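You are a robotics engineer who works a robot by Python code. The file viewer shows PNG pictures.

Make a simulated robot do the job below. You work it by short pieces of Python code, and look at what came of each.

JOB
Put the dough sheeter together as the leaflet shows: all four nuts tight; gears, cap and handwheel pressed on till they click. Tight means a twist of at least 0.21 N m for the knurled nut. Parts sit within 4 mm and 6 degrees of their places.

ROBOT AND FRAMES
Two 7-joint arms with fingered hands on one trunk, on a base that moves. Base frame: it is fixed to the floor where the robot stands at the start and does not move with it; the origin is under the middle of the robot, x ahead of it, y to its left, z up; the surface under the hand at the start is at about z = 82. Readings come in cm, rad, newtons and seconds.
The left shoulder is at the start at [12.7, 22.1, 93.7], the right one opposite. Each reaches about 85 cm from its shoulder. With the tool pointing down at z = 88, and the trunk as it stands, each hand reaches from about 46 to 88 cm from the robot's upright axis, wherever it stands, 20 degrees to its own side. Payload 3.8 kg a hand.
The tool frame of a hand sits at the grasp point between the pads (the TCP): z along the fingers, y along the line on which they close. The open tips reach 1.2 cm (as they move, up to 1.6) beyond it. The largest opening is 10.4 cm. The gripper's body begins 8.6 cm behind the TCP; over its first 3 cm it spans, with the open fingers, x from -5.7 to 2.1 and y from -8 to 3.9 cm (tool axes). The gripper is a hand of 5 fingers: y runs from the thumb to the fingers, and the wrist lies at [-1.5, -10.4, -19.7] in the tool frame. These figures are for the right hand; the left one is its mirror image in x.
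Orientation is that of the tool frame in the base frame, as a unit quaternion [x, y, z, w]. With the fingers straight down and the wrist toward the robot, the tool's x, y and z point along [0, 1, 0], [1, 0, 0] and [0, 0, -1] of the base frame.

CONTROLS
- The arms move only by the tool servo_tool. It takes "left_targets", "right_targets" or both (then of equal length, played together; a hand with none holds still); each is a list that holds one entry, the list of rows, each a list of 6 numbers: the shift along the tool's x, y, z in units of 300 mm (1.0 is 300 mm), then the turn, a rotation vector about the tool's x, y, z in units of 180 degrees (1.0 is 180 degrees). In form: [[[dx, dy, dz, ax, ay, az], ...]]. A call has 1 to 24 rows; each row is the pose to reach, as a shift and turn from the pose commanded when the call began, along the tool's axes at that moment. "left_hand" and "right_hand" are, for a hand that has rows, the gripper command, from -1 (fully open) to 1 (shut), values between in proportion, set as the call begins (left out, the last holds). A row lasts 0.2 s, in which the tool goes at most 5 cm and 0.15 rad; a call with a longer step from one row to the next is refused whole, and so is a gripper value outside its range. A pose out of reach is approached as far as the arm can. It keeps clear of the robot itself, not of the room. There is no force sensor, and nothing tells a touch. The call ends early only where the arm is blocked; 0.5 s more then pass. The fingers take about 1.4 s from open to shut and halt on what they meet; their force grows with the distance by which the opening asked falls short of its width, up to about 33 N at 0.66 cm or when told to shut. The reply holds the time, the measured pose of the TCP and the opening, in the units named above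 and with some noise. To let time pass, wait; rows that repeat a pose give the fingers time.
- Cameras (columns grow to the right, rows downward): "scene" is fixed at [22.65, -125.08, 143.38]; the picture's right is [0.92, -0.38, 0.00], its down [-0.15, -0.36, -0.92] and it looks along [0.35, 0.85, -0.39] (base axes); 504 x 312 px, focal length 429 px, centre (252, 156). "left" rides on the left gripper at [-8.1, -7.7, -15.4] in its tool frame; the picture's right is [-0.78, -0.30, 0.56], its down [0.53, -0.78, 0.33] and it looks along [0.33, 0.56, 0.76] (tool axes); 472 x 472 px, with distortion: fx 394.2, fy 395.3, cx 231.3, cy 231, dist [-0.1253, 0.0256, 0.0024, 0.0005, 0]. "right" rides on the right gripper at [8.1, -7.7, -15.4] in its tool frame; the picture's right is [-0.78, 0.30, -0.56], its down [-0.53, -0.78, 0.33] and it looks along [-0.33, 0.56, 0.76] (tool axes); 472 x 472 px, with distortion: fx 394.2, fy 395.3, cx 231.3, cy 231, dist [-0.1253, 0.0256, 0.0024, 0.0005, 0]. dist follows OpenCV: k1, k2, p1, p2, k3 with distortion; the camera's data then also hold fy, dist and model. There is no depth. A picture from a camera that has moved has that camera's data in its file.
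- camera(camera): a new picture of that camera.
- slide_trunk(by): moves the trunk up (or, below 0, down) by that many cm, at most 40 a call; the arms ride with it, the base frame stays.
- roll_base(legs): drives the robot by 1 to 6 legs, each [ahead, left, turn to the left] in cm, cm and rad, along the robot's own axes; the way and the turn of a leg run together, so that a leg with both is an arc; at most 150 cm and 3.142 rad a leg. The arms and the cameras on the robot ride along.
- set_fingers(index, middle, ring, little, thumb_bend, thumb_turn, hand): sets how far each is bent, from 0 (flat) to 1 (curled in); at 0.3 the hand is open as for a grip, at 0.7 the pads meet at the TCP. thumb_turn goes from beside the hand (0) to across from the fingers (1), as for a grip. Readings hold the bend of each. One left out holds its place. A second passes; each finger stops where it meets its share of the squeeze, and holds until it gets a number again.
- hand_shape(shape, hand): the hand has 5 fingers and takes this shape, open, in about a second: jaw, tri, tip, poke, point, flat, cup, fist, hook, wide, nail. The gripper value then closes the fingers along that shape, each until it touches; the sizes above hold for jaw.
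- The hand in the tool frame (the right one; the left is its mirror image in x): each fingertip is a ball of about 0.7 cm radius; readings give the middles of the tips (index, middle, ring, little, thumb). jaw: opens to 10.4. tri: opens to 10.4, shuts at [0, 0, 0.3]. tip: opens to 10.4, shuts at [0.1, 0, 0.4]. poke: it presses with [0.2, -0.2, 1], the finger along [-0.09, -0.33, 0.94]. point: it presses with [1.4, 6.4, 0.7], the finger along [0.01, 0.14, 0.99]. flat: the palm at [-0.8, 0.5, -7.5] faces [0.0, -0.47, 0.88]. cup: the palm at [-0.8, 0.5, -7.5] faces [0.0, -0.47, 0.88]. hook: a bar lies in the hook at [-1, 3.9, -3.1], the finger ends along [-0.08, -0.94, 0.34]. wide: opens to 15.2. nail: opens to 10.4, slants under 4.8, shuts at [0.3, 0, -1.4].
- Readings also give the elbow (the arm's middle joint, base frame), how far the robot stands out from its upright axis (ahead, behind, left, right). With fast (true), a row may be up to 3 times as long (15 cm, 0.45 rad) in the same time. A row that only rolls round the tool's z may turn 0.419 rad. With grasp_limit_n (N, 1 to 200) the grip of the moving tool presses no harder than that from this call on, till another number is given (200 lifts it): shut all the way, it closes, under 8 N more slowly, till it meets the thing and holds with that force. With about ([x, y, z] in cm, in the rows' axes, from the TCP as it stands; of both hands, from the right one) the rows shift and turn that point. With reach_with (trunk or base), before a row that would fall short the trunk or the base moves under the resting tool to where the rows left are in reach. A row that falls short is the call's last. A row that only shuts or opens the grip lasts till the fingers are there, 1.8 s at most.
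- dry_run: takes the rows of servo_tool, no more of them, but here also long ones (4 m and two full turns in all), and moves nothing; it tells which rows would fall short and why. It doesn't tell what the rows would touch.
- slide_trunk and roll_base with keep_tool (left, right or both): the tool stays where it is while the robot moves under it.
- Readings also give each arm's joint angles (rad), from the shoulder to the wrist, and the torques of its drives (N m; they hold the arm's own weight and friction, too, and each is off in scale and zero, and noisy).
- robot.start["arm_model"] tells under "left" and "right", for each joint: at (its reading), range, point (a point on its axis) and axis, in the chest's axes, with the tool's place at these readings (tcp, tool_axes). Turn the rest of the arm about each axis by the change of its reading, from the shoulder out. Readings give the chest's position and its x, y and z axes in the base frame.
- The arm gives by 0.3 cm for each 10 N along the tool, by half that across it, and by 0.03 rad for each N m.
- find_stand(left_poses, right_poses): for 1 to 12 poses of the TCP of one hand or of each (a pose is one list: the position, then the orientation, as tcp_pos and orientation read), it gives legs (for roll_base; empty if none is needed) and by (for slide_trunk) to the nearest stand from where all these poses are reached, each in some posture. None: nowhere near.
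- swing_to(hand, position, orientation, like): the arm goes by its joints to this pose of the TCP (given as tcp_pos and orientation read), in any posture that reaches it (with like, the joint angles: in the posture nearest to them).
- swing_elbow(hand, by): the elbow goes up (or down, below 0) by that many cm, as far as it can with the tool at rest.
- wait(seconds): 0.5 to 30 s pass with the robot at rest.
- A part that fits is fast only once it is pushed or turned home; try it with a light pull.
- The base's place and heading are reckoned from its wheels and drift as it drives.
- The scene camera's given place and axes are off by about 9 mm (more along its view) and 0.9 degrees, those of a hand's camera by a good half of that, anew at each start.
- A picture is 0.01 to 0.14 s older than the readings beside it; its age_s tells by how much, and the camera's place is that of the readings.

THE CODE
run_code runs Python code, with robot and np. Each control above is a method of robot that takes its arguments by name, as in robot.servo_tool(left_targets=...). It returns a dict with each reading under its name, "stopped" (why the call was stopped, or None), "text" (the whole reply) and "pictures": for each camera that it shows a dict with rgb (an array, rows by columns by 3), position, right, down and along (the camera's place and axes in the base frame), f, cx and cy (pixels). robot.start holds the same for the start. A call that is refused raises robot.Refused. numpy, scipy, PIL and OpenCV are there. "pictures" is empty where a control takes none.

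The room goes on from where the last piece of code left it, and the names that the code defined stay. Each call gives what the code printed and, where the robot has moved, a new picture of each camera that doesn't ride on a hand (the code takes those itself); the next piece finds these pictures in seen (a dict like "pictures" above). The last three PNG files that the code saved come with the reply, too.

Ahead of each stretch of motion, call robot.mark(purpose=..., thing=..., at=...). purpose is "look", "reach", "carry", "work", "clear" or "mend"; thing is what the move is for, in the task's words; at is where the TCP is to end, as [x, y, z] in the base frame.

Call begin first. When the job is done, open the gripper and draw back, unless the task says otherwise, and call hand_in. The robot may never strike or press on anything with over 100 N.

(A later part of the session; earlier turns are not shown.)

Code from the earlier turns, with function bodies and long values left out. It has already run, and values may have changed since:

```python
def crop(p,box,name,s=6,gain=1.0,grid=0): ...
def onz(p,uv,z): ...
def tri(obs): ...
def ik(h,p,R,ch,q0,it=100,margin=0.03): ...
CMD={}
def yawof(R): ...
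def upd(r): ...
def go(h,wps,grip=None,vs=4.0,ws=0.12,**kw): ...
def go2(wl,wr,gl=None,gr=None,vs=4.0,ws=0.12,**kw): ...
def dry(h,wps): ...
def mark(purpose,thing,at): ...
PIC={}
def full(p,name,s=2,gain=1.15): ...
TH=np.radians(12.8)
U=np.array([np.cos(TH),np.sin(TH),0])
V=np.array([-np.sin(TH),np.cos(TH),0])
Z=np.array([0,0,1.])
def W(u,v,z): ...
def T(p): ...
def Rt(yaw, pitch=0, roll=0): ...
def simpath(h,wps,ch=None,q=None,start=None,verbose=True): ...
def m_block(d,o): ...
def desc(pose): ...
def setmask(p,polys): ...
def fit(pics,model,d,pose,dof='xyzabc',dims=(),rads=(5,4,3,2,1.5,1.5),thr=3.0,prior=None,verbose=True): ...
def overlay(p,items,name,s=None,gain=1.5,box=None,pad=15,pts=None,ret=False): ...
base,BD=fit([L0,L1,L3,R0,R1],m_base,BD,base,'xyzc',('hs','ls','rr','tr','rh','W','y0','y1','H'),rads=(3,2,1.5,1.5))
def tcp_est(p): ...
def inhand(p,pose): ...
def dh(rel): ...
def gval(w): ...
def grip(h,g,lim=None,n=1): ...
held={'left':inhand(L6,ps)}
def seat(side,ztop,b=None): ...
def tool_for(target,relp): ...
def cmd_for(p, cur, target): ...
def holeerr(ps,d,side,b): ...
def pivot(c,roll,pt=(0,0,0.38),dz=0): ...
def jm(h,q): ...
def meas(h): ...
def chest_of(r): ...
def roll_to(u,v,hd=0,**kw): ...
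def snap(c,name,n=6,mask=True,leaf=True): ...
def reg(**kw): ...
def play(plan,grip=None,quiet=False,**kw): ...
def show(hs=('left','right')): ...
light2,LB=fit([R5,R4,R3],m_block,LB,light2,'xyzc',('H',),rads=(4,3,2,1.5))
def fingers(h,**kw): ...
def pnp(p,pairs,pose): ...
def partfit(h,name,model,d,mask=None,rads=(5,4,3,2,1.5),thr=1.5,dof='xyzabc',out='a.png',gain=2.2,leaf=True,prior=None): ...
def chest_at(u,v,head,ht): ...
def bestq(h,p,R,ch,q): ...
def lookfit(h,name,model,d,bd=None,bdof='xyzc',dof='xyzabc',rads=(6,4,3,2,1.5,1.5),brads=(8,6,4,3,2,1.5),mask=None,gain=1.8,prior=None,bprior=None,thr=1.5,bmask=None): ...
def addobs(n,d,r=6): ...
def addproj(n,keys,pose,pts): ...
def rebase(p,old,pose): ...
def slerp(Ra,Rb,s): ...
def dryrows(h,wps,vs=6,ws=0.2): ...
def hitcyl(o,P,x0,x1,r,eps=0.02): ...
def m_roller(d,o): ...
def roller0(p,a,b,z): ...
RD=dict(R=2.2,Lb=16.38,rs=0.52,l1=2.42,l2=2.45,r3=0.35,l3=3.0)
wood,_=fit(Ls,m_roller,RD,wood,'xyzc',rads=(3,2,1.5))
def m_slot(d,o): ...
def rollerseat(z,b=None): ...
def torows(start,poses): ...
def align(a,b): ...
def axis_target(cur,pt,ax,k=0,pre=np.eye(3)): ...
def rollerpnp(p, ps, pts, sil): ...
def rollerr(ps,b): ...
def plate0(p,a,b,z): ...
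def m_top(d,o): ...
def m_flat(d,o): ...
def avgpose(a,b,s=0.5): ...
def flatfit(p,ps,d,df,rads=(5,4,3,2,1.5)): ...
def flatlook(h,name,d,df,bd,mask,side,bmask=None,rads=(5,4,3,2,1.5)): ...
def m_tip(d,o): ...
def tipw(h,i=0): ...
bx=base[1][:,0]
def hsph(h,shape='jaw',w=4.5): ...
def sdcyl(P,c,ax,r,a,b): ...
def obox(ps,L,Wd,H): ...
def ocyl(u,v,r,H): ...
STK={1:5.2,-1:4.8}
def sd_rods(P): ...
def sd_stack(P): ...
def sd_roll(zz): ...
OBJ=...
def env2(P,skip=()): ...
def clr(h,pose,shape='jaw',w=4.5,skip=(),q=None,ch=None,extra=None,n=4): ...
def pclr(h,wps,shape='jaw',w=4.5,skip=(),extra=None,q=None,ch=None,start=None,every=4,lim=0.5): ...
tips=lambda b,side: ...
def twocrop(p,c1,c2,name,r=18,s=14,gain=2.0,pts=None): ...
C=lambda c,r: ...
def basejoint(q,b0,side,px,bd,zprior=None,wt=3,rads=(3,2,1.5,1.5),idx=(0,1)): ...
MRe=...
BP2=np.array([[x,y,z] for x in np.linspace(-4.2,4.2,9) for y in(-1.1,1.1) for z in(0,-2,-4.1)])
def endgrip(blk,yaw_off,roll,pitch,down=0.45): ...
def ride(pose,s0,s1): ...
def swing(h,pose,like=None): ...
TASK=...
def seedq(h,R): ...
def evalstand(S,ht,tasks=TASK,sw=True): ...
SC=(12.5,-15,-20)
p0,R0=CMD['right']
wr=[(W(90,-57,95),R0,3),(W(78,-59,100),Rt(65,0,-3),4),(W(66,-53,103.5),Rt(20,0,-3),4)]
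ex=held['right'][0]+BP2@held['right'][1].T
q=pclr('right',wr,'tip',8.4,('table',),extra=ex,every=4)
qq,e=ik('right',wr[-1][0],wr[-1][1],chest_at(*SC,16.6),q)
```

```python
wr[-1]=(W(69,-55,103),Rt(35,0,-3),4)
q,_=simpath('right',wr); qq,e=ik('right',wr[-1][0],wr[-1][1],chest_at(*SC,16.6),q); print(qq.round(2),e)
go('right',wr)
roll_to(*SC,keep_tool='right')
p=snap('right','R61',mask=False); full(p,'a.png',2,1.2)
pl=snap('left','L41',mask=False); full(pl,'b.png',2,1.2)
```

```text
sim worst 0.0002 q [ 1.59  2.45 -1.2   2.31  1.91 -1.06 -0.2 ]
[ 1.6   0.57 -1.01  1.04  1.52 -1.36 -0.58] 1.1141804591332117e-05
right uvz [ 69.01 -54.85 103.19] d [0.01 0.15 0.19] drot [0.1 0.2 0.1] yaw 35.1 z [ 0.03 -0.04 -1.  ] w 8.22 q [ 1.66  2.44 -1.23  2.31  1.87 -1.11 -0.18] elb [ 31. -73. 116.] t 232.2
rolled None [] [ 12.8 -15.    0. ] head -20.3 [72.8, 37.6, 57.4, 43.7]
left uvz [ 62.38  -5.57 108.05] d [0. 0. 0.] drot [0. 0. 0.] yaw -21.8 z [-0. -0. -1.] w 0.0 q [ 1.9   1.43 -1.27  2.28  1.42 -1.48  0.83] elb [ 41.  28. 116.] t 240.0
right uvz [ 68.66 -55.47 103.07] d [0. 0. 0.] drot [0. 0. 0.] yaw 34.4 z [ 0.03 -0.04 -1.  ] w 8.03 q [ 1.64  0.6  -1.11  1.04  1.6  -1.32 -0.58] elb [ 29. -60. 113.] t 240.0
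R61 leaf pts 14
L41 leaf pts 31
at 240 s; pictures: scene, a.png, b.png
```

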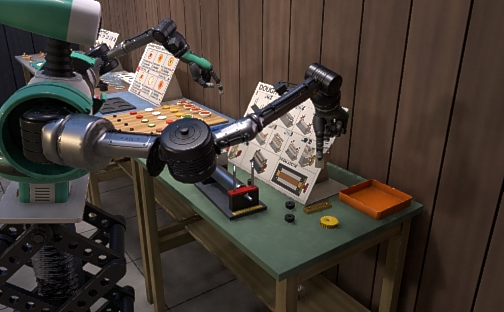

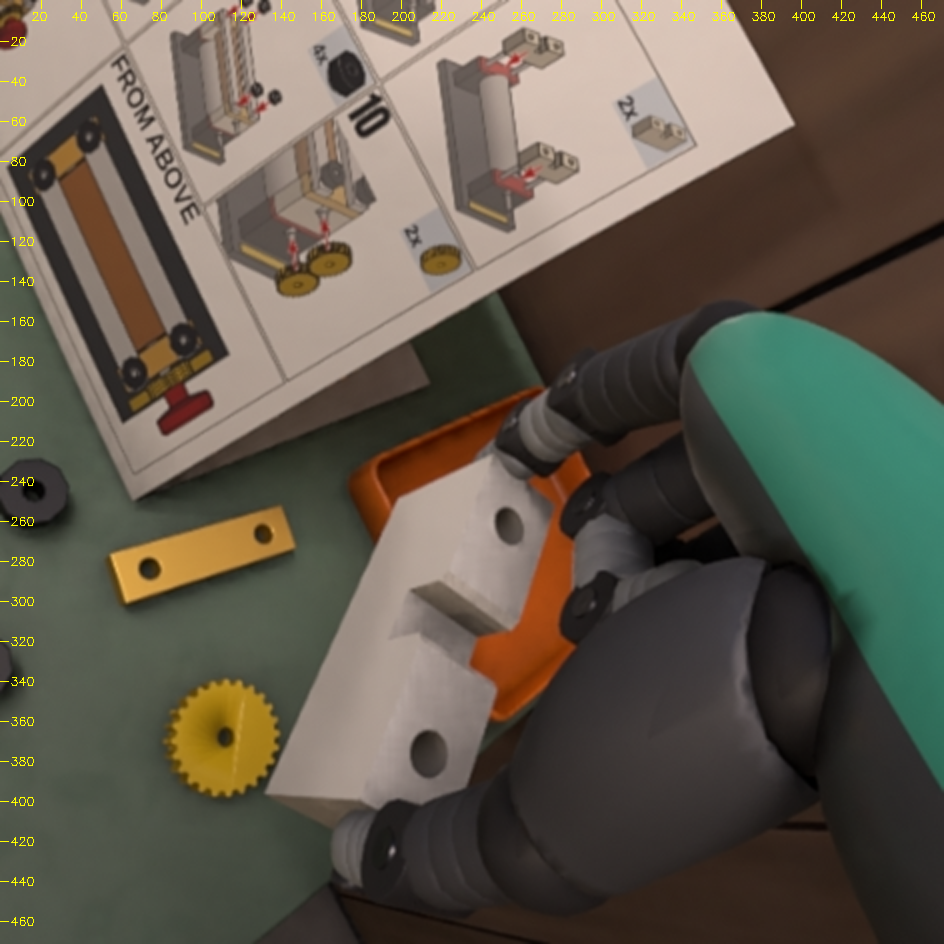

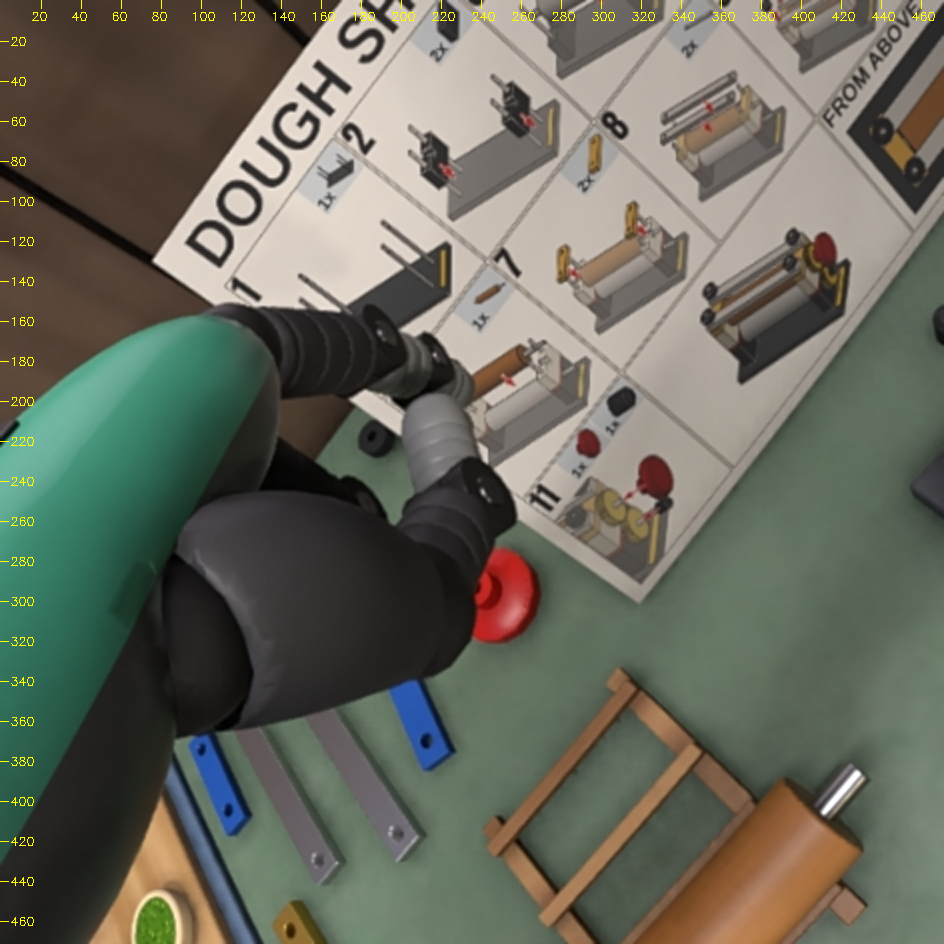

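```python
reg(); show()
p=PIC['R61']; setmask(p,MRe); t,R=tcp_est(p)
ps,_=fit([p],m_block,LB,(t+R@held['right'][0],R@held['right'][1]),'xyzabc',rads=(4,3,2,1.5,1.5),thr=1.5); held['right']=inhand(p,ps); print(dh(held['right']))
tg=tool_for(seat(-1,13.42+4.1+2.0),held['right']); tg=(tg[0]-Z*0.1,tg[1])
wr=[(tg[0]+Z*0.7-V*3+U*3,slerp(CMD['right'][1],tg[1],0.9),4),(tg[0],tg[1],2)]
pclr('right',wr,'tip',8.4,('table',),extra=ex,every=4)
Rw=Rt(-0.7,-18); pw=wood[0]+Rw@[-0.9,0,0]*1.0
print(desc(wood)); 
for k,v in PIC.items():
    if v['cam']=='left' and 3.5<v['rd']['left_gripper_width']<6.6: print(k,v['rd']['left_gripper_width'],v['rd']['left_fingertips'],T(v['cmd']['left'][0]).round(1),T(v['cmd']['left'][1][:,2]).round(2))
wl=[(pw-Rw[:,2]*9,Rw,3)]
pclr('left',wl+[(pw,Rw)],'jaw',6.2,('wood',),every=4)
```

```text
cam cost 398 n 1335 tips [-0.3 -0.2 -0.5 -0.  -0.3 -0.4 -0.6 -0.4  0.7 -0.1  0.2  0.2  0.4  0.5
  0.6  0.8]
left [-0.32  0.13  0.69] [ 0.31 -0.    0.36] sd [0.03 0.03 0.03] [0.04 0.03 0.03]
right [ 0.03 -0.21  1.41] [-0.47  0.24 -0.04] sd [0.02 0.02 0.03] [0.03 0.03 0.03]
stands {3: [-0.102, -0.295, -0.003], 4: [-0.068, 0.023, 0.005], 5: [-0.167, -0.35, -0.002]}
  R54 15 med 0.04 max 0.1 [ 0.03  0.04 -0.01] [ 0.03 -0.    0.01]
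  R55 14 med 0.04 max 0.2 [-0.03 -0.01 -0.03] [-0.    0.02  0.  ]
  R56 29 med 0.02 max 0.1 [ 0.01 -0.01  0.03] [ 0.01 -0.01 -0.01]
  R57 37 med 0.05 max 0.1 [-0.  0. -0.] [-0.02 -0.02  0.  ]
  R61 14 med 0.04 max 0.1 [-0.03 -0.04 -0.02] [-0.04  0.02  0.01]
  L41 31 med 0.04 max 0.2 [ 0.03  0.04 -0.03] [ 0.03 -0.    0.02]
left uvz [ 62.36  -5.93 108.05] d [-0.  0.  0.] drot [-0.  0.  0.] yaw -22.2 z [-0. -0. -1.] w 0.0 q [ 1.9   1.43 -1.27  2.28  1.42 -1.48  0.83] elb [ 42.  28. 116.] t 240.0
right uvz [ 68.27 -55.88 103.07] d [-0. -0.  0.] drot [0. 0. 0.] yaw 34.0 z [ 0.03 -0.04 -1.  ] w 8.03 q [ 1.64  0.6  -1.11  1.04  1.6  -1.32 -0.58] elb [ 28. -60. 113.] t 240.0
uvz [ 68.31 -56.04 103.55] yaw 31.97 zaxis [ 0.025 -0.015  1.   ] {} n 147 med 0.11 sd [0.012 0.005 0.016 0.002 0.002 0.001]
pos [-0.08 -0.14 -0.49] x [-0.034  0.999  0.013] z [-0.076  0.011 -0.997]
[ 67.  -54.2 103.1] [(9.8, 'leaflet', 'part'), (14.8, 'wedge', 'tip'), (15.6, 'rods', 'part')] e 0.000 jm 0.72
[ 61.9 -47.7 103.1] [(7.3, 'rods', 'part'), (12.2, 'stack', 'part'), (12.5, 'steel', 'part')] e 0.000 jm 0.73
[ 57.1 -41.7 102.8] [(2.4, 'rods', 'part'), (9.8, 'steel', 'part'), (10.5, 'stack', 'part')] e 0.000 jm 0.49
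[ 55.1 -39.7 102.4] [(2.0, 'rods', 'part'), (9.1, 'steel', 'part'), (10.1, 'stack', 'part')] e 0.000 jm 0.40
q [ 1.66  0.8  -1.26  2.11  1.09 -1.51  0.94]
uvz [57.14  3.81 84.82] yaw 89.33 zaxis [0. 0. 1.]
L15 6.25 [[-0.57, 3.79, 0.44], [1.13, 3.73, 0.41], [2.79, 3.91, 0.0], [4.29, 4.11, -1.16], [0.0, -3.91, 0.28]] [65.6  3.3 89.4] [ 0.  0. -1.]
L23 6.45 [[-0.62, 3.89, 0.42], [1.1, 3.84, 0.43], [2.78, 3.92, 0.06], [4.11, 4.18, -1.24], [0.07, -3.99, 0.3]] [ 56.2 -29.9 100. ] [ 0.32 -0.18 -0.93]
L31 3.74 [[-0.17, 2.64, -1.45], [0.92, -0.4, -4.71], [2.49, -0.6, -5.58], [3.74, -0.77, -6.26], [-0.16, -2.71, -1.53]] [ 57.3 -20.7  94.7] [-0.04  0.12 -0.99]
[ 62.   -4.7 106. ] [(14.7, 'leaflet', 'tip'), (16.9, 'rods', 'tip'), (17.2, 'wedge', 'tip')] e 0.000 jm 0.22
[60.6  0.4 97.6] [(12.9, 'leaflet', 'finger'), (13.5, 'table', 'tip'), (15.6, 'wheel', 'tip')] e 0.000 jm 0.19
[58.8  2.9 90. ] [(5.6, 'table', 'tip'), (12.2, 'leaflet', 'finger'), (12.3, 'bar1', 'finger')] e 0.000 jm 0.17
[57.1  2.9 84.8] [(0.5, 'table', 'tip'), (11.0, 'bar1', 'finger'), (11.6, 'leaflet', 'finger')] e 0.000 jm 0.14
q [ 1.53  1.68 -1.65  2.38  1.09 -1.22  1.15]
at 240 s; pictures: none, as the robot has not moved
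```

```python
Rw=Rt(-0.7,-16); pw=wood[0]-Rw@[0.2,0,0.35]
wl=[(pw-Rw[:,2]*7,Rw,3)]
upd(robot.hand_shape(shape='jaw',hand='left'))
go2(wl,wr,gl=gval(6.4))
BDS=dict(BD,z0=[5.4,9.7],occ=[((-4.2,8.4,0),(4.2,10.6,9.7)),((-4.2,-10.6,0),(4.2,-8.4,5.4)),((-2.0,-8.2,2),(2.0,8.2,6))])
p,ps,b=lookfit('right','R62',m_block,LB,BDS,mask=MRe,gain=1.3,bprior=[1,1,0.1,1,1,1])
print(holeerr(ps,LB,-1,b))
```

```text
left uvz [59.15  3.66 91.76] d [-0.01  0.08 -0.13] drot [ 0.1 -0.1 -0.2] yaw -0.9 z [-0.27  0.   -0.96] w 6.48 q [ 1.6   1.71 -1.46  2.36  1.26 -1.35  1.04] elb [ 35.  32. 114.] t 243.1
right uvz [ 54.97 -39.74 102.32] d [-0.15 -0.   -0.06] drot [ 0.2 -0.2  0.5] yaw -3.6 z [ 0.01 -0.07 -1.  ] w 8.1 q [ 1.65  0.8  -1.24  2.12  1.08 -1.52  0.94] elb [ 24. -63. 113.] t 243.1
R62 leaf pts 21
uvz [ 54.96 -39.84 102.83] yaw -5.39 zaxis [-0.005  0.004  1.   ] {} n 151 med 0.09 sd [0.008 0.009 0.015 0.002 0.002 0.001]
 in hand pos [-0.11 -0.13 -0.47] x [-0.027  1.     0.013] z [-0.072  0.011 -0.997] shift 0.04
uvz [ 56.17 -30.35  83.48] yaw -6.33 zaxis [0. 0. 1.] {} n 158 med 0.13 sd [0.016 0.012 0.036 0.002]
[[-0.132 -0.036  1.849]
 [-0.131 -0.128  1.82 ]]
at 243 s; pictures: scene, a.png, b.png
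```

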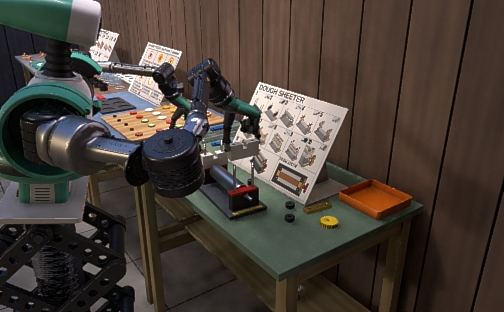

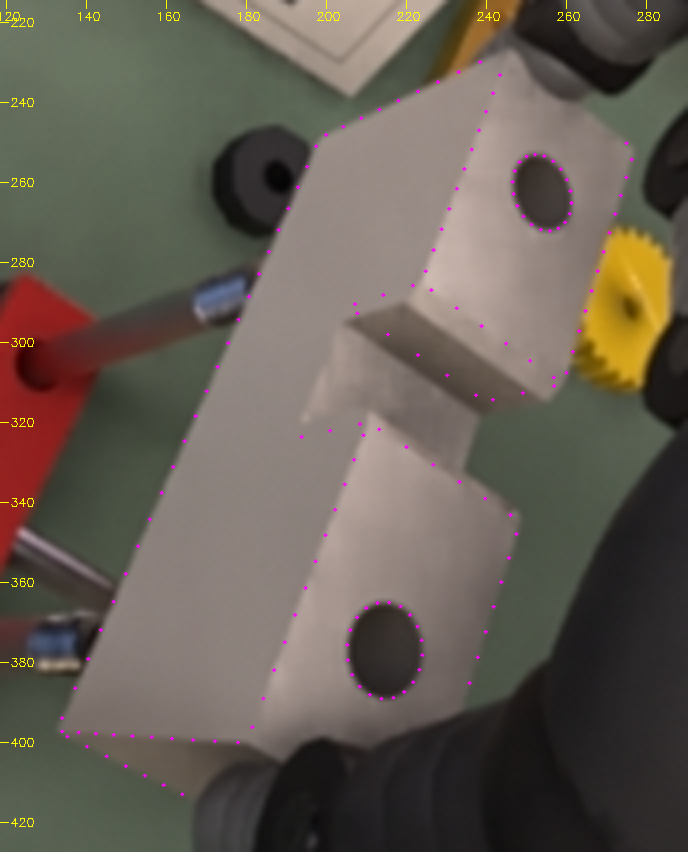

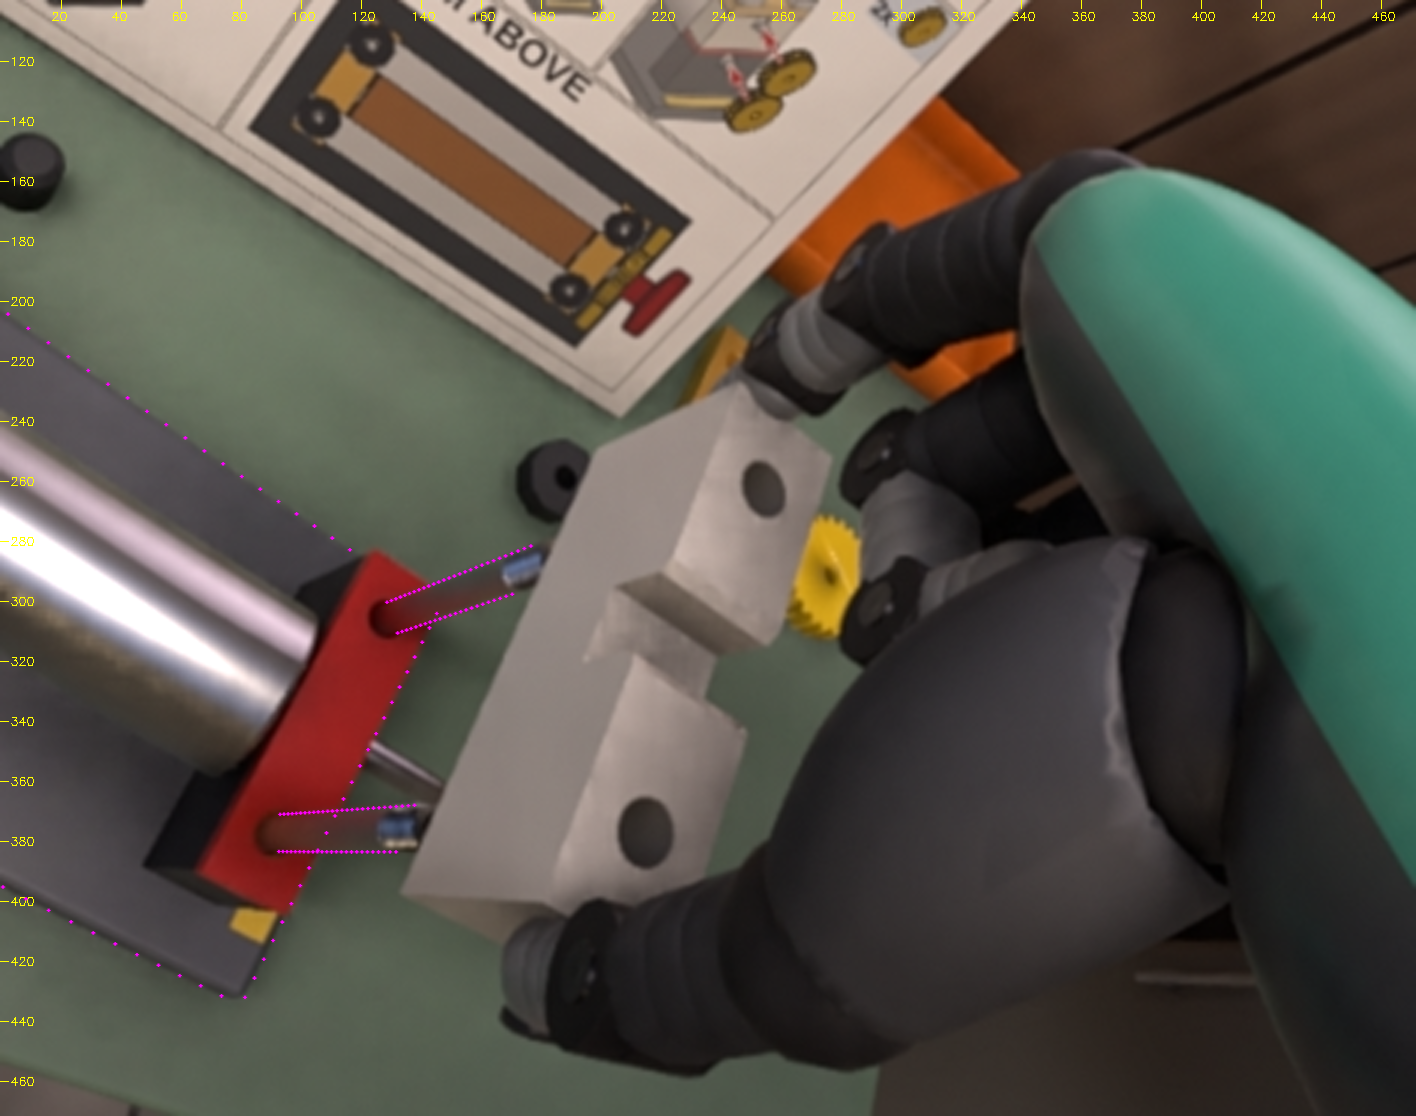

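```python
c=cmd_for(p,ps,seat(-1,13.42+4.1+0.3,b))
go('right',[(c[0]+Z*0.6,c[1],0.9),(c[0],c[1],0.4)])
p,ps,b=lookfit('right','R63',m_block,LB,BDS,mask=MRe,gain=1.3,bprior=[1,1,0.1,1,1,1])
e=holeerr(ps,LB,-1,b); print(e)
if np.abs(e[:,:2]).max()<0.14:
    c=cmd_for(p,ps,seat(-1,13.42+4.1-1.0,b))
    go('right',[(c[0]+Z*1.1,c[1],0.3),(c[0],c[1],0.3)])
    p,ps,b=lookfit('right','R64',m_block,LB,BDS,mask=MRe,gain=1.3,bprior=[1,1,0.1,1,1,1])
    e=holeerr(ps,LB,-1,b); print(e)
```

```text
right uvz [ 55.31 -39.61 100.81] d [ 0.03  0.07 -0.04] drot [-0.3 -0.1  0.1] yaw -5.0 z [-0.   -0.08 -1.  ] w 8.11 q [ 1.62  0.79 -1.26  2.11  1.04 -1.52  0.96] elb [ 24. -63. 112.] t 244.1
R63 leaf pts 17
uvz [ 55.12 -39.76 101.28] yaw -6.69 zaxis [0.005 0.004 1.   ] {} n 152 med 0.11 sd [0.007 0.009 0.015 0.002 0.002 0.001]
 in hand pos [-0.1  -0.13 -0.48] x [-0.028  0.999  0.014] z [-0.072  0.012 -0.997] shift 0.02
uvz [ 56.08 -30.27  83.48] yaw -6.35 zaxis [0. 0. 1.] {} n 122 med 0.16 sd [0.017 0.012 0.038 0.002]
[[ 0.075 -0.075  0.268]
 [ 0.076 -0.042  0.291]]
right uvz [ 55.13 -39.69  99.62] d [-0.06 -0.05  0.05] drot [-0.1 -0.1  0.1] yaw -4.5 z [ 0.01 -0.07 -1.  ] w 8.16 q [ 1.6   0.81 -1.28  2.13  1.02 -1.48  0.97] elb [ 23. -63. 112.] t 245.6
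R64 leaf pts 17
uvz [ 54.96 -39.8  100.11] yaw -6.73 zaxis [-0.004 -0.005  1.   ] {} n 153 med 0.09 sd [0.007 0.009 0.015 0.002 0.002 0.001]
 in hand pos [-0.06 -0.13 -0.47] x [-0.038  0.999  0.012] z [-0.074  0.009 -0.997] shift 0.04
uvz [ 56.  -30.4  83.5] yaw -6.33 zaxis [0. 0. 1.] {} n 94 med 0.11 sd [0.016 0.012 0.034 0.001]
[[ 0.025  0.042 -0.897]
 [ 0.026  0.08  -0.917]]
at 246 s; pictures: scene, a.png, b.png
```

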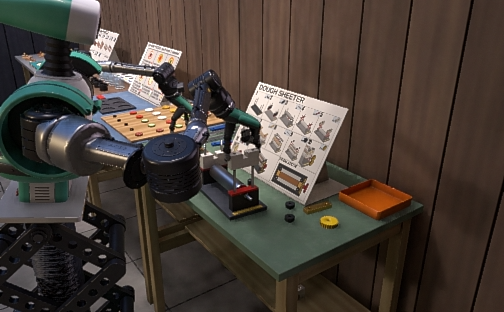

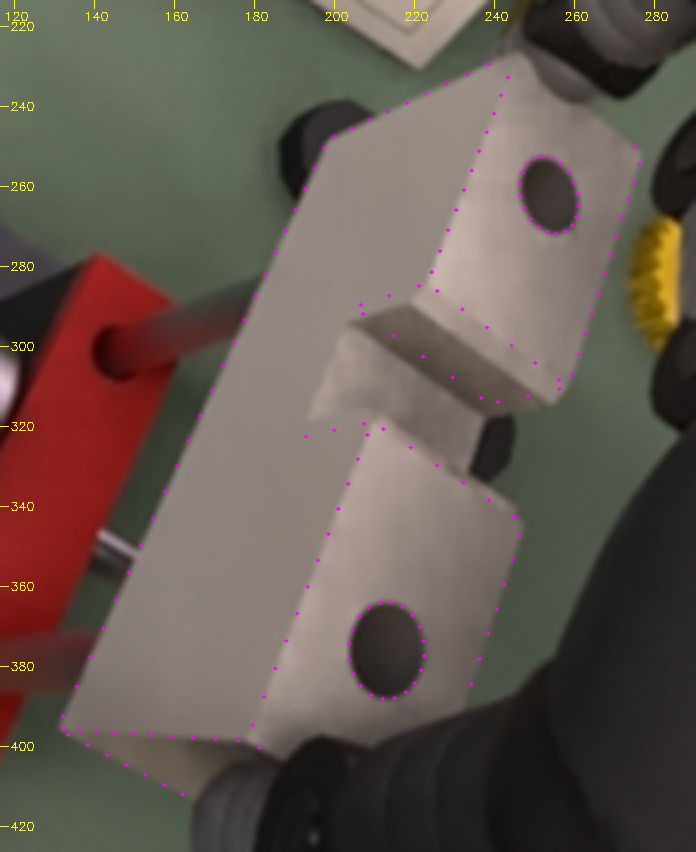

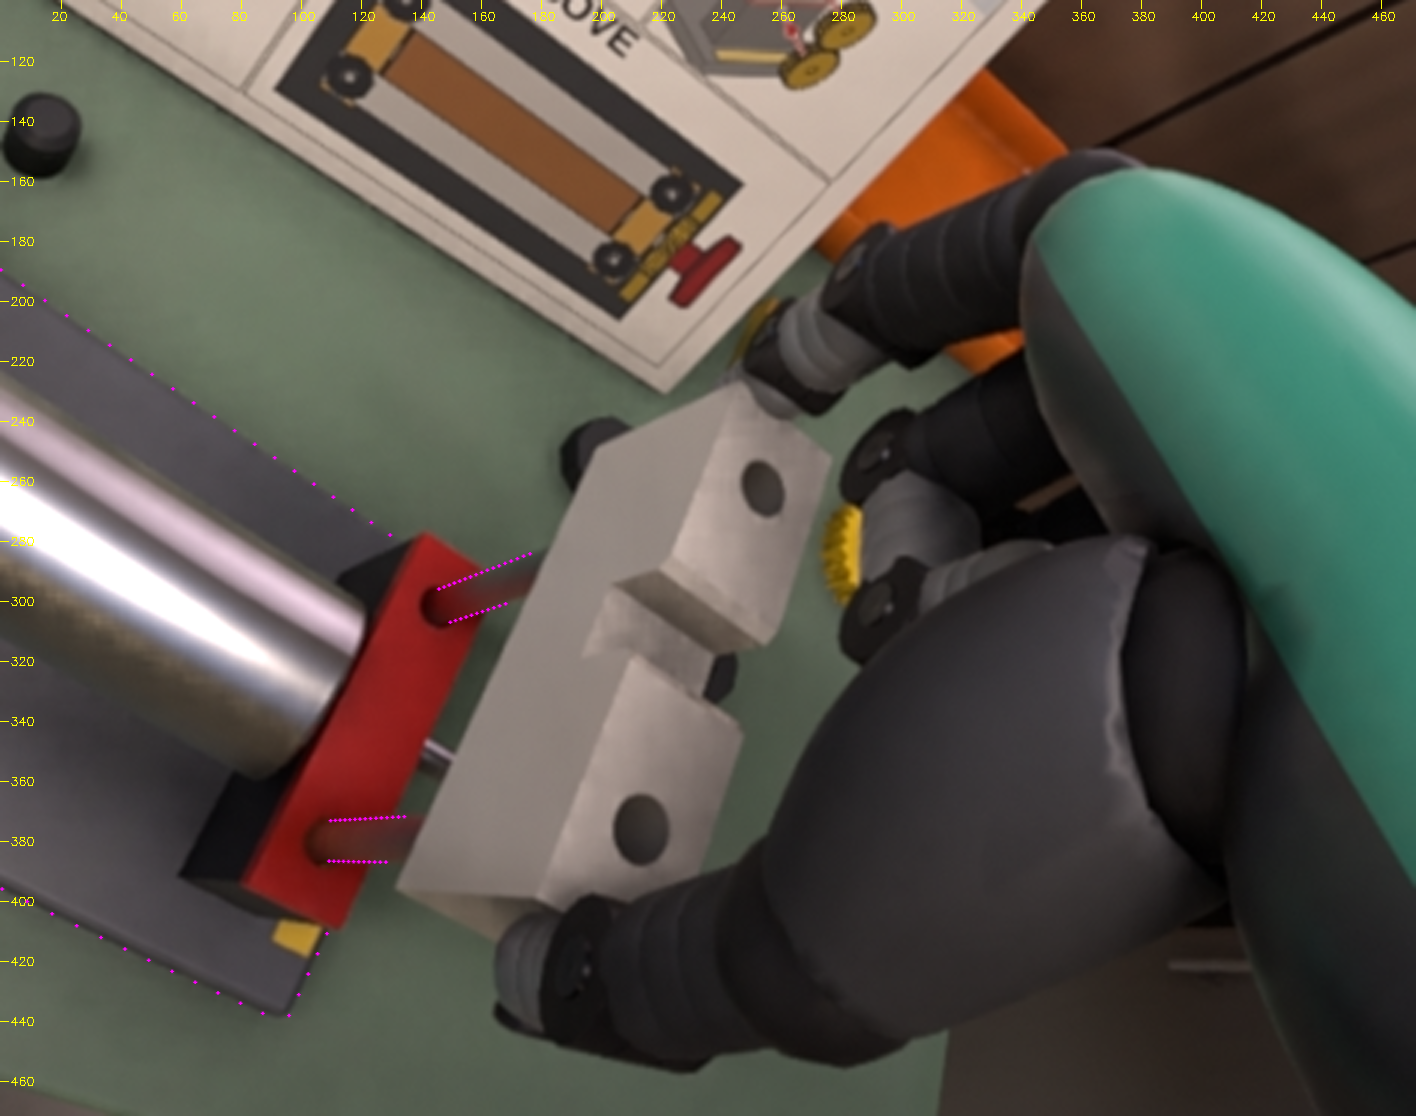

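```python
def dev(h): return (T(meas(h)[0]-CMD[h][0]))
p0,R0=CMD['right']; d0=dev('right')
go('right',[(p0-bx*0.02-Z*1.2,R0,0.3)]); print((dev('right')-d0).round(2))
p,ps,b=lookfit('right','R65',m_block,LB,BDS,mask=MRe,gain=1.3,bprior=[1,1,0.1,1,1,1])
e=holeerr(ps,LB,-1,b); print(e)
```

```text
right uvz [ 55.25 -39.78  98.31] d [ 0.08 -0.14 -0.06] drot [-0.1 -0.1  0.1] yaw -4.5 z [ 0.01 -0.07 -1.  ] w 8.19 q [ 1.58  0.81 -1.3   2.13  0.99 -1.46  0.98] elb [ 23. -63. 112.] t 247.0
[ 0.14 -0.09 -0.11]
R65 leaf pts 15
uvz [ 54.95 -39.81  98.75] yaw -6.52 zaxis [-0.001 -0.003  1.   ] {} n 151 med 0.09 sd [0.007 0.009 0.015 0.002 0.002 0.001]
 in hand pos [-0.08 -0.13 -0.46] x [-0.033  0.999  0.012] z [-0.07   0.01  -0.997] shift 0.02
uvz [ 55.95 -30.39  83.4 ] yaw -6.34 zaxis [0. 0. 1.] {} n 79 med 0.10 sd [0.016 0.013 0.033 0.001]
[[ 0.049  0.026 -2.167]
 [ 0.049  0.043 -2.17 ]]
at 247 s; pictures: scene, a.png, b.png
```

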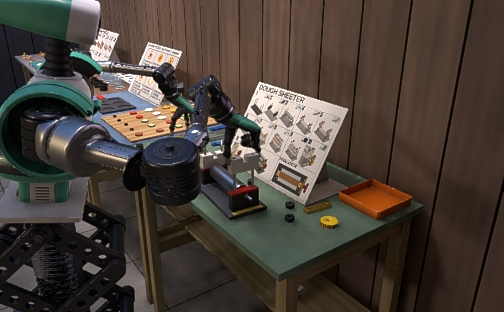

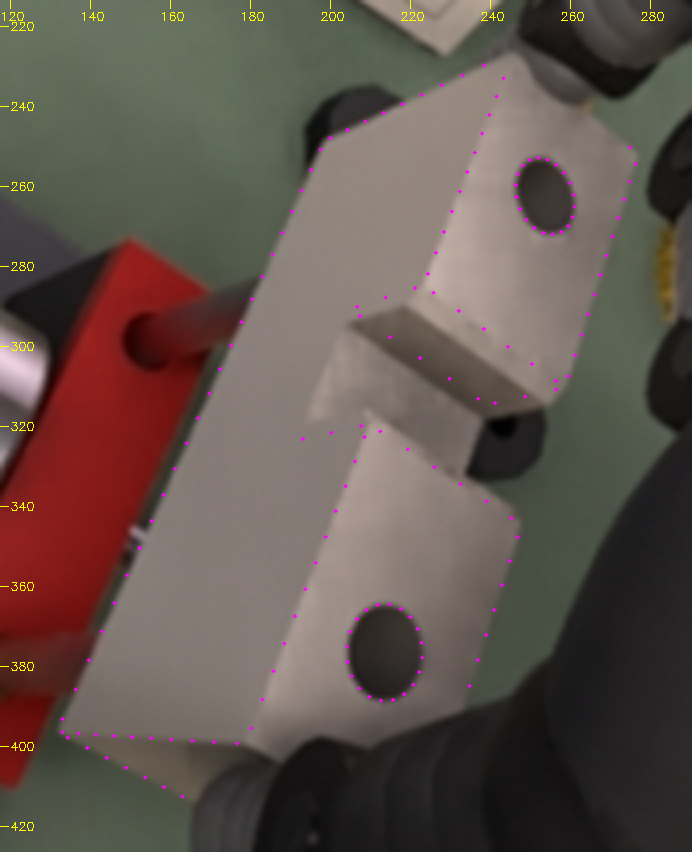

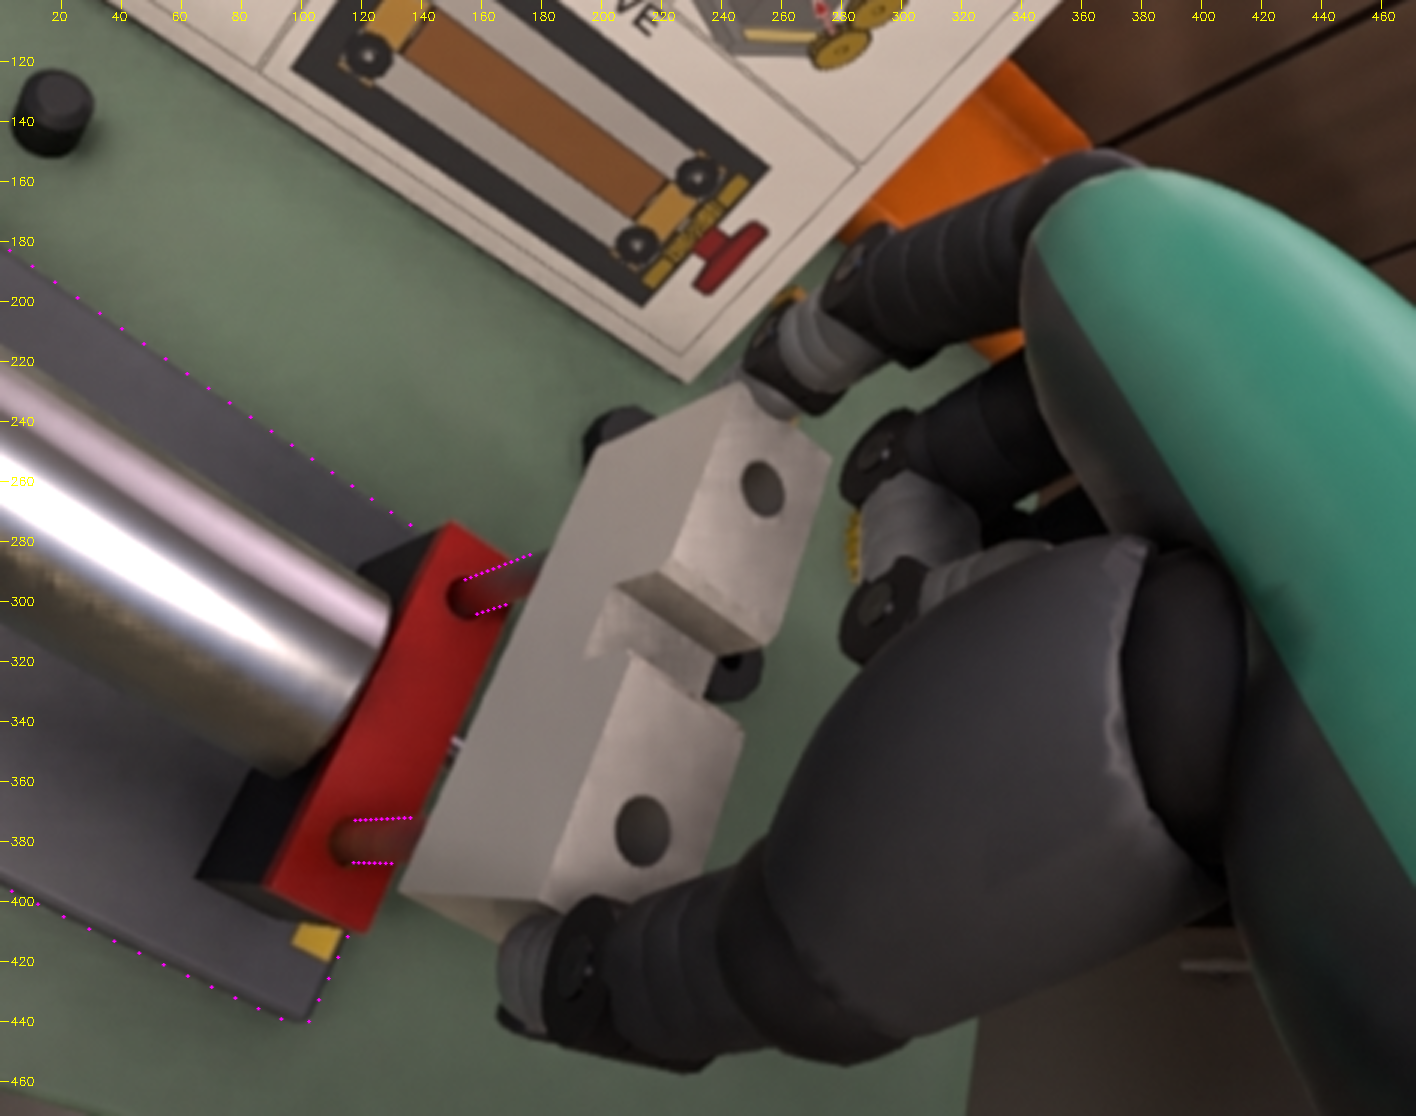

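```python
c0=CMD['right']; pt=(0.05,0,0.39)
wr=[pivot(c0,0,pt,-1.2)+(0.6,),pivot(c0,8,pt,-2.2)+(1,),pivot(c0,16,pt,-3.2)+(1,),pivot(c0,23,pt,-4.2)+(1,),pivot(c0,23,pt,-5.65)+(0.5,)]
go('right',wr,ws=0.075)
mark('clear','light block',CMD['right'][0]+Z*7)
grip('right',-1,200)
p=snap('right','R66',mask=False); setmask(p,MRe+[[(150,400),(200,395),(200,472),(150,472)]])
ps,_=fit([p],m_block,LB,seat(-1,9.65,b),'xyzabc',rads=(7,5,3,2,1.5,1.5),thr=1.5); overlay(p,[(m_block,LB,ps)],'a.png',gain=1.3,box=(100,180,360,472),s=3)
pl=snap('left','L42',mask=False); full(pl,'b.png',2,1.3)
```

```text
right uvz [ 55.2  -39.83  92.73] d [ 0.04 -0.04  0.05] drot [-0.5 -0.1 -0.3] yaw -5.0 z [ 0.04  0.32 -0.95] w 8.19 q [ 1.32  1.01 -1.23  2.12  1.09 -1.01  0.96] elb [ 17. -65. 108.] t 249.8
right uvz [ 55.2  -39.77  92.76] d [0.04 0.01 0.08] drot [-0.3 -0.1 -0.3] yaw -5.0 z [ 0.04  0.32 -0.95] w 9.77 q [ 1.32  1.01 -1.23  2.12  1.1  -1.01  0.96] elb [ 17. -65. 108.] t 255.0
[[0.14, 5.69, 0.33], [-0.84, -0.35, -4.67], [-2.49, -0.78, -5.63], [-3.58, -0.79, -6.15], [-0.02, -5.93, 0.21]] [0.31, 0.93, 0.95, 0.96, 0.33, 0.97]
R66 leaf pts 12
uvz [ 55.12 -39.66  92.94] yaw -5.81 zaxis [-0.004  0.094  0.996] {} n 135 med 0.14 sd [0.019 0.005 0.047 0.002 0.01  0.001]
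L42 leaf pts 0
at 257 s; pictures: scene, a.png, b.png
```

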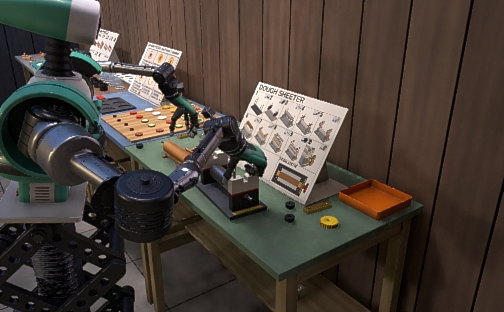

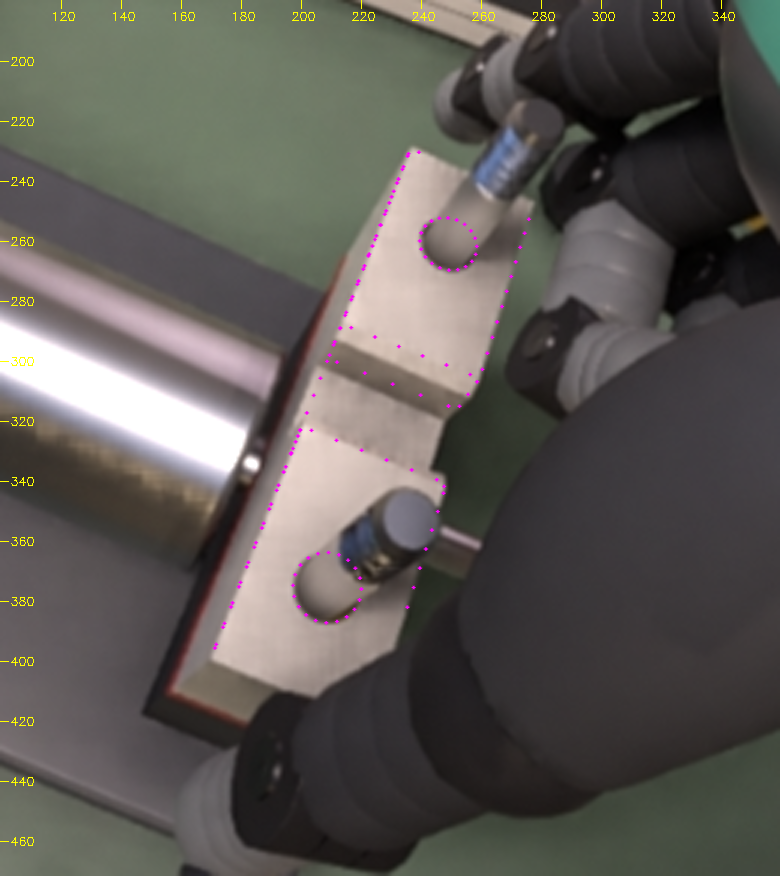

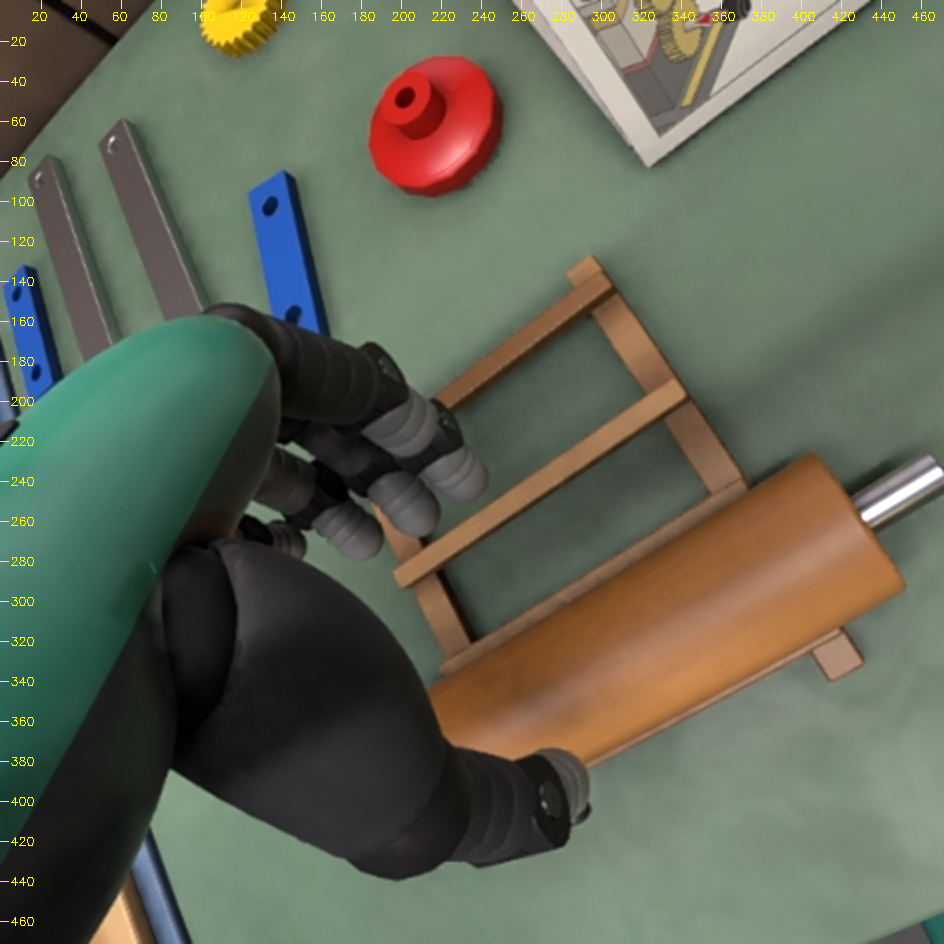

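```python
STK[-1]=9.65
a,bb=PIC['L41'],PIC['L42']
crop(a,(230,320,400,472),'a.png',6,1.4,grid=10); crop(bb,(190,120,450,390),'b.png',4,1.4,grid=10)
p=PIC['L42']; setmask(p,[[(0,200),(110,150),(200,175),(245,230),(240,255),(215,270),(195,282),(215,340),(225,368),(290,370),(300,410),(280,425),(190,442),(90,390),(45,472),(0,472)]])
w2,_=fit([p],m_roller,RD,wood,'xyc',rads=(6,4,3,2,1.5)); overlay(p,[(m_roller,RD,w2)],'c.png',gain=1.4)
```

```text
uvz [57.1   3.64 84.82] yaw 89.59 zaxis [0. 0. 1.] {} n 103 med 0.31 sd [0.007 0.008 0.001]
at 257 s; pictures: a.png, b.png, c.png
```

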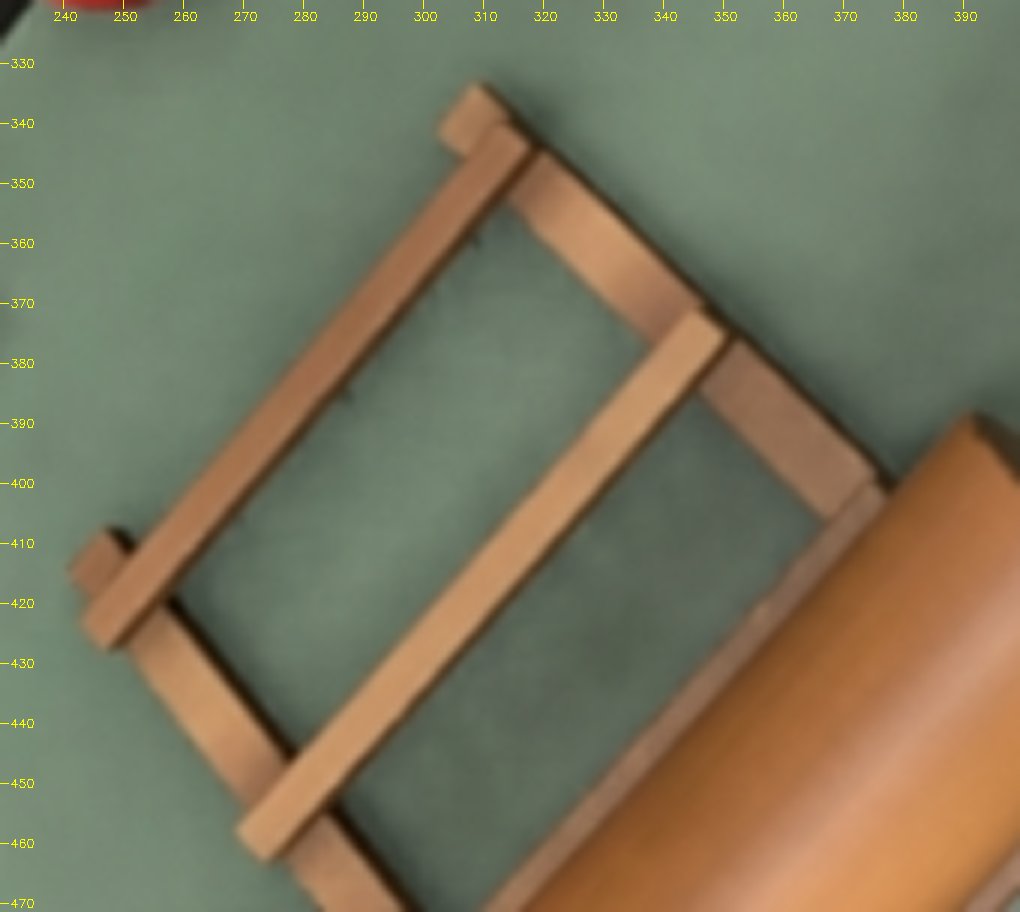

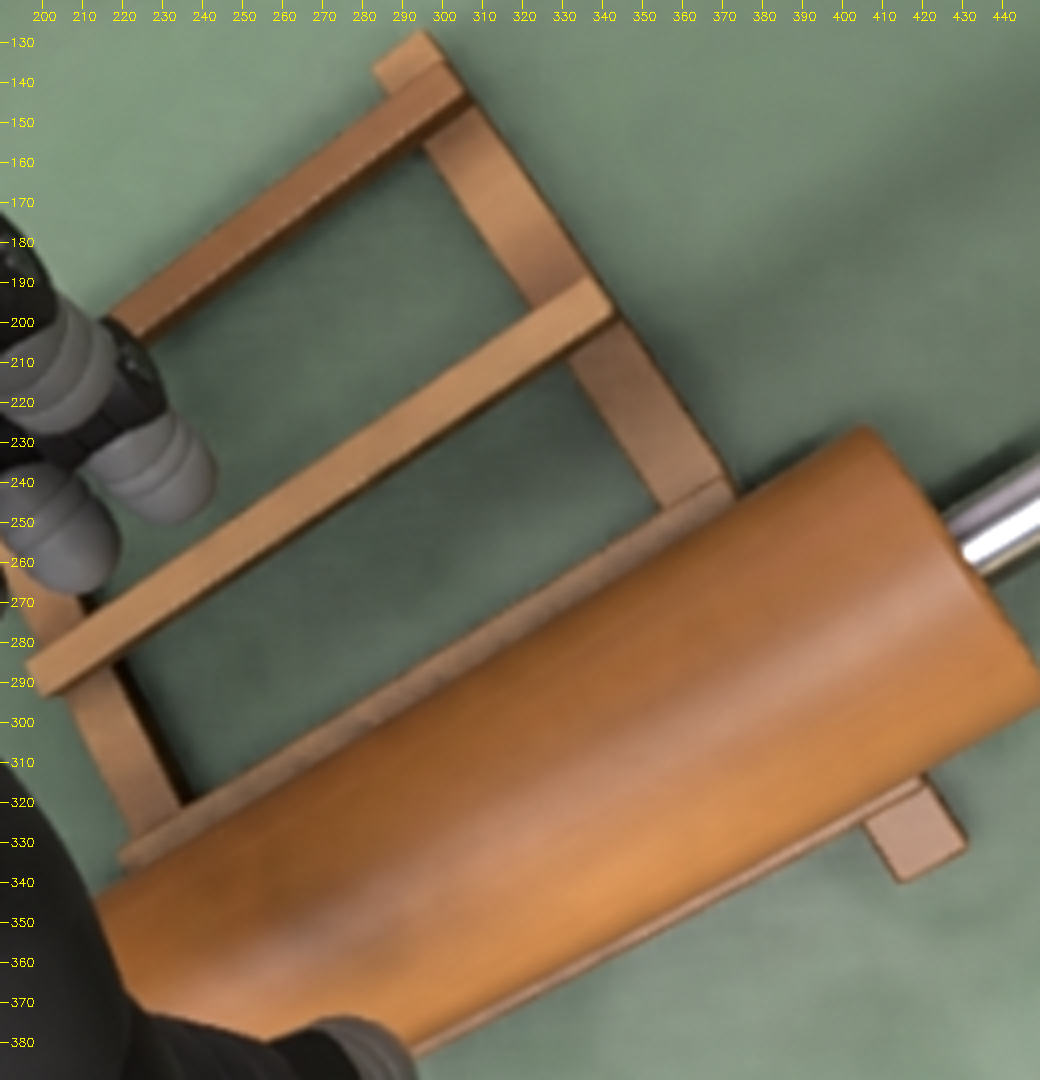

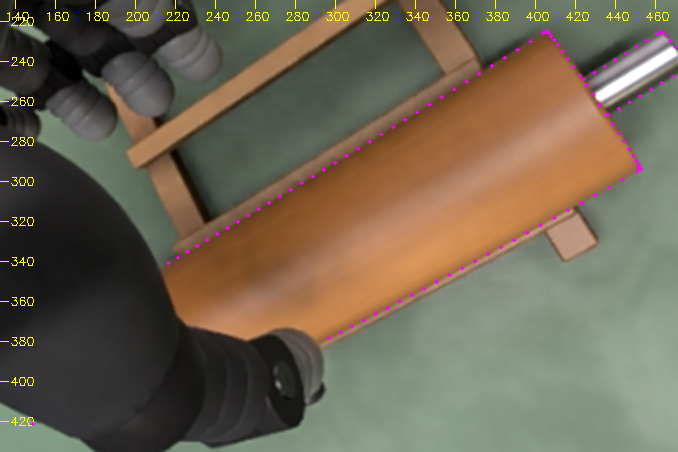

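```python
for u1,u2 in [((350.5,375.5),(343,196.5)),((345,370.5),(337,188.5)),((274.5,463),(200.5,293)),((269,458),(195.5,285.5)),((374,399),(369.5,238.5)),((309,333.3),(295,127))]:
    r=tri([(a,u1),(bb,u2)]); r=r[0] if isinstance(r,tuple) else r; print(T(r).round(2))
print([T(onz(bb,uv,83.1)).round(2) for uv in [(369.5,238.5),(218.5,332.5),(420,315),(295,381)]])
```

```text
[62.89 -2.55 84.07]
[63.6  -2.51 83.96]
[62.74  8.97 84.7 ]
[63.79  9.74 83.46]
[59.91 -2.44 83.78]
[69.3  -2.5  82.99]
[array([60. , -2.4, 83.1]), array([60.06,  9.92, 83.1 ]), array([54.64, -2.41, 83.1 ]), array([54.75,  6.48, 83.1 ])]
at 257 s; pictures: none, as the robot has not moved
```

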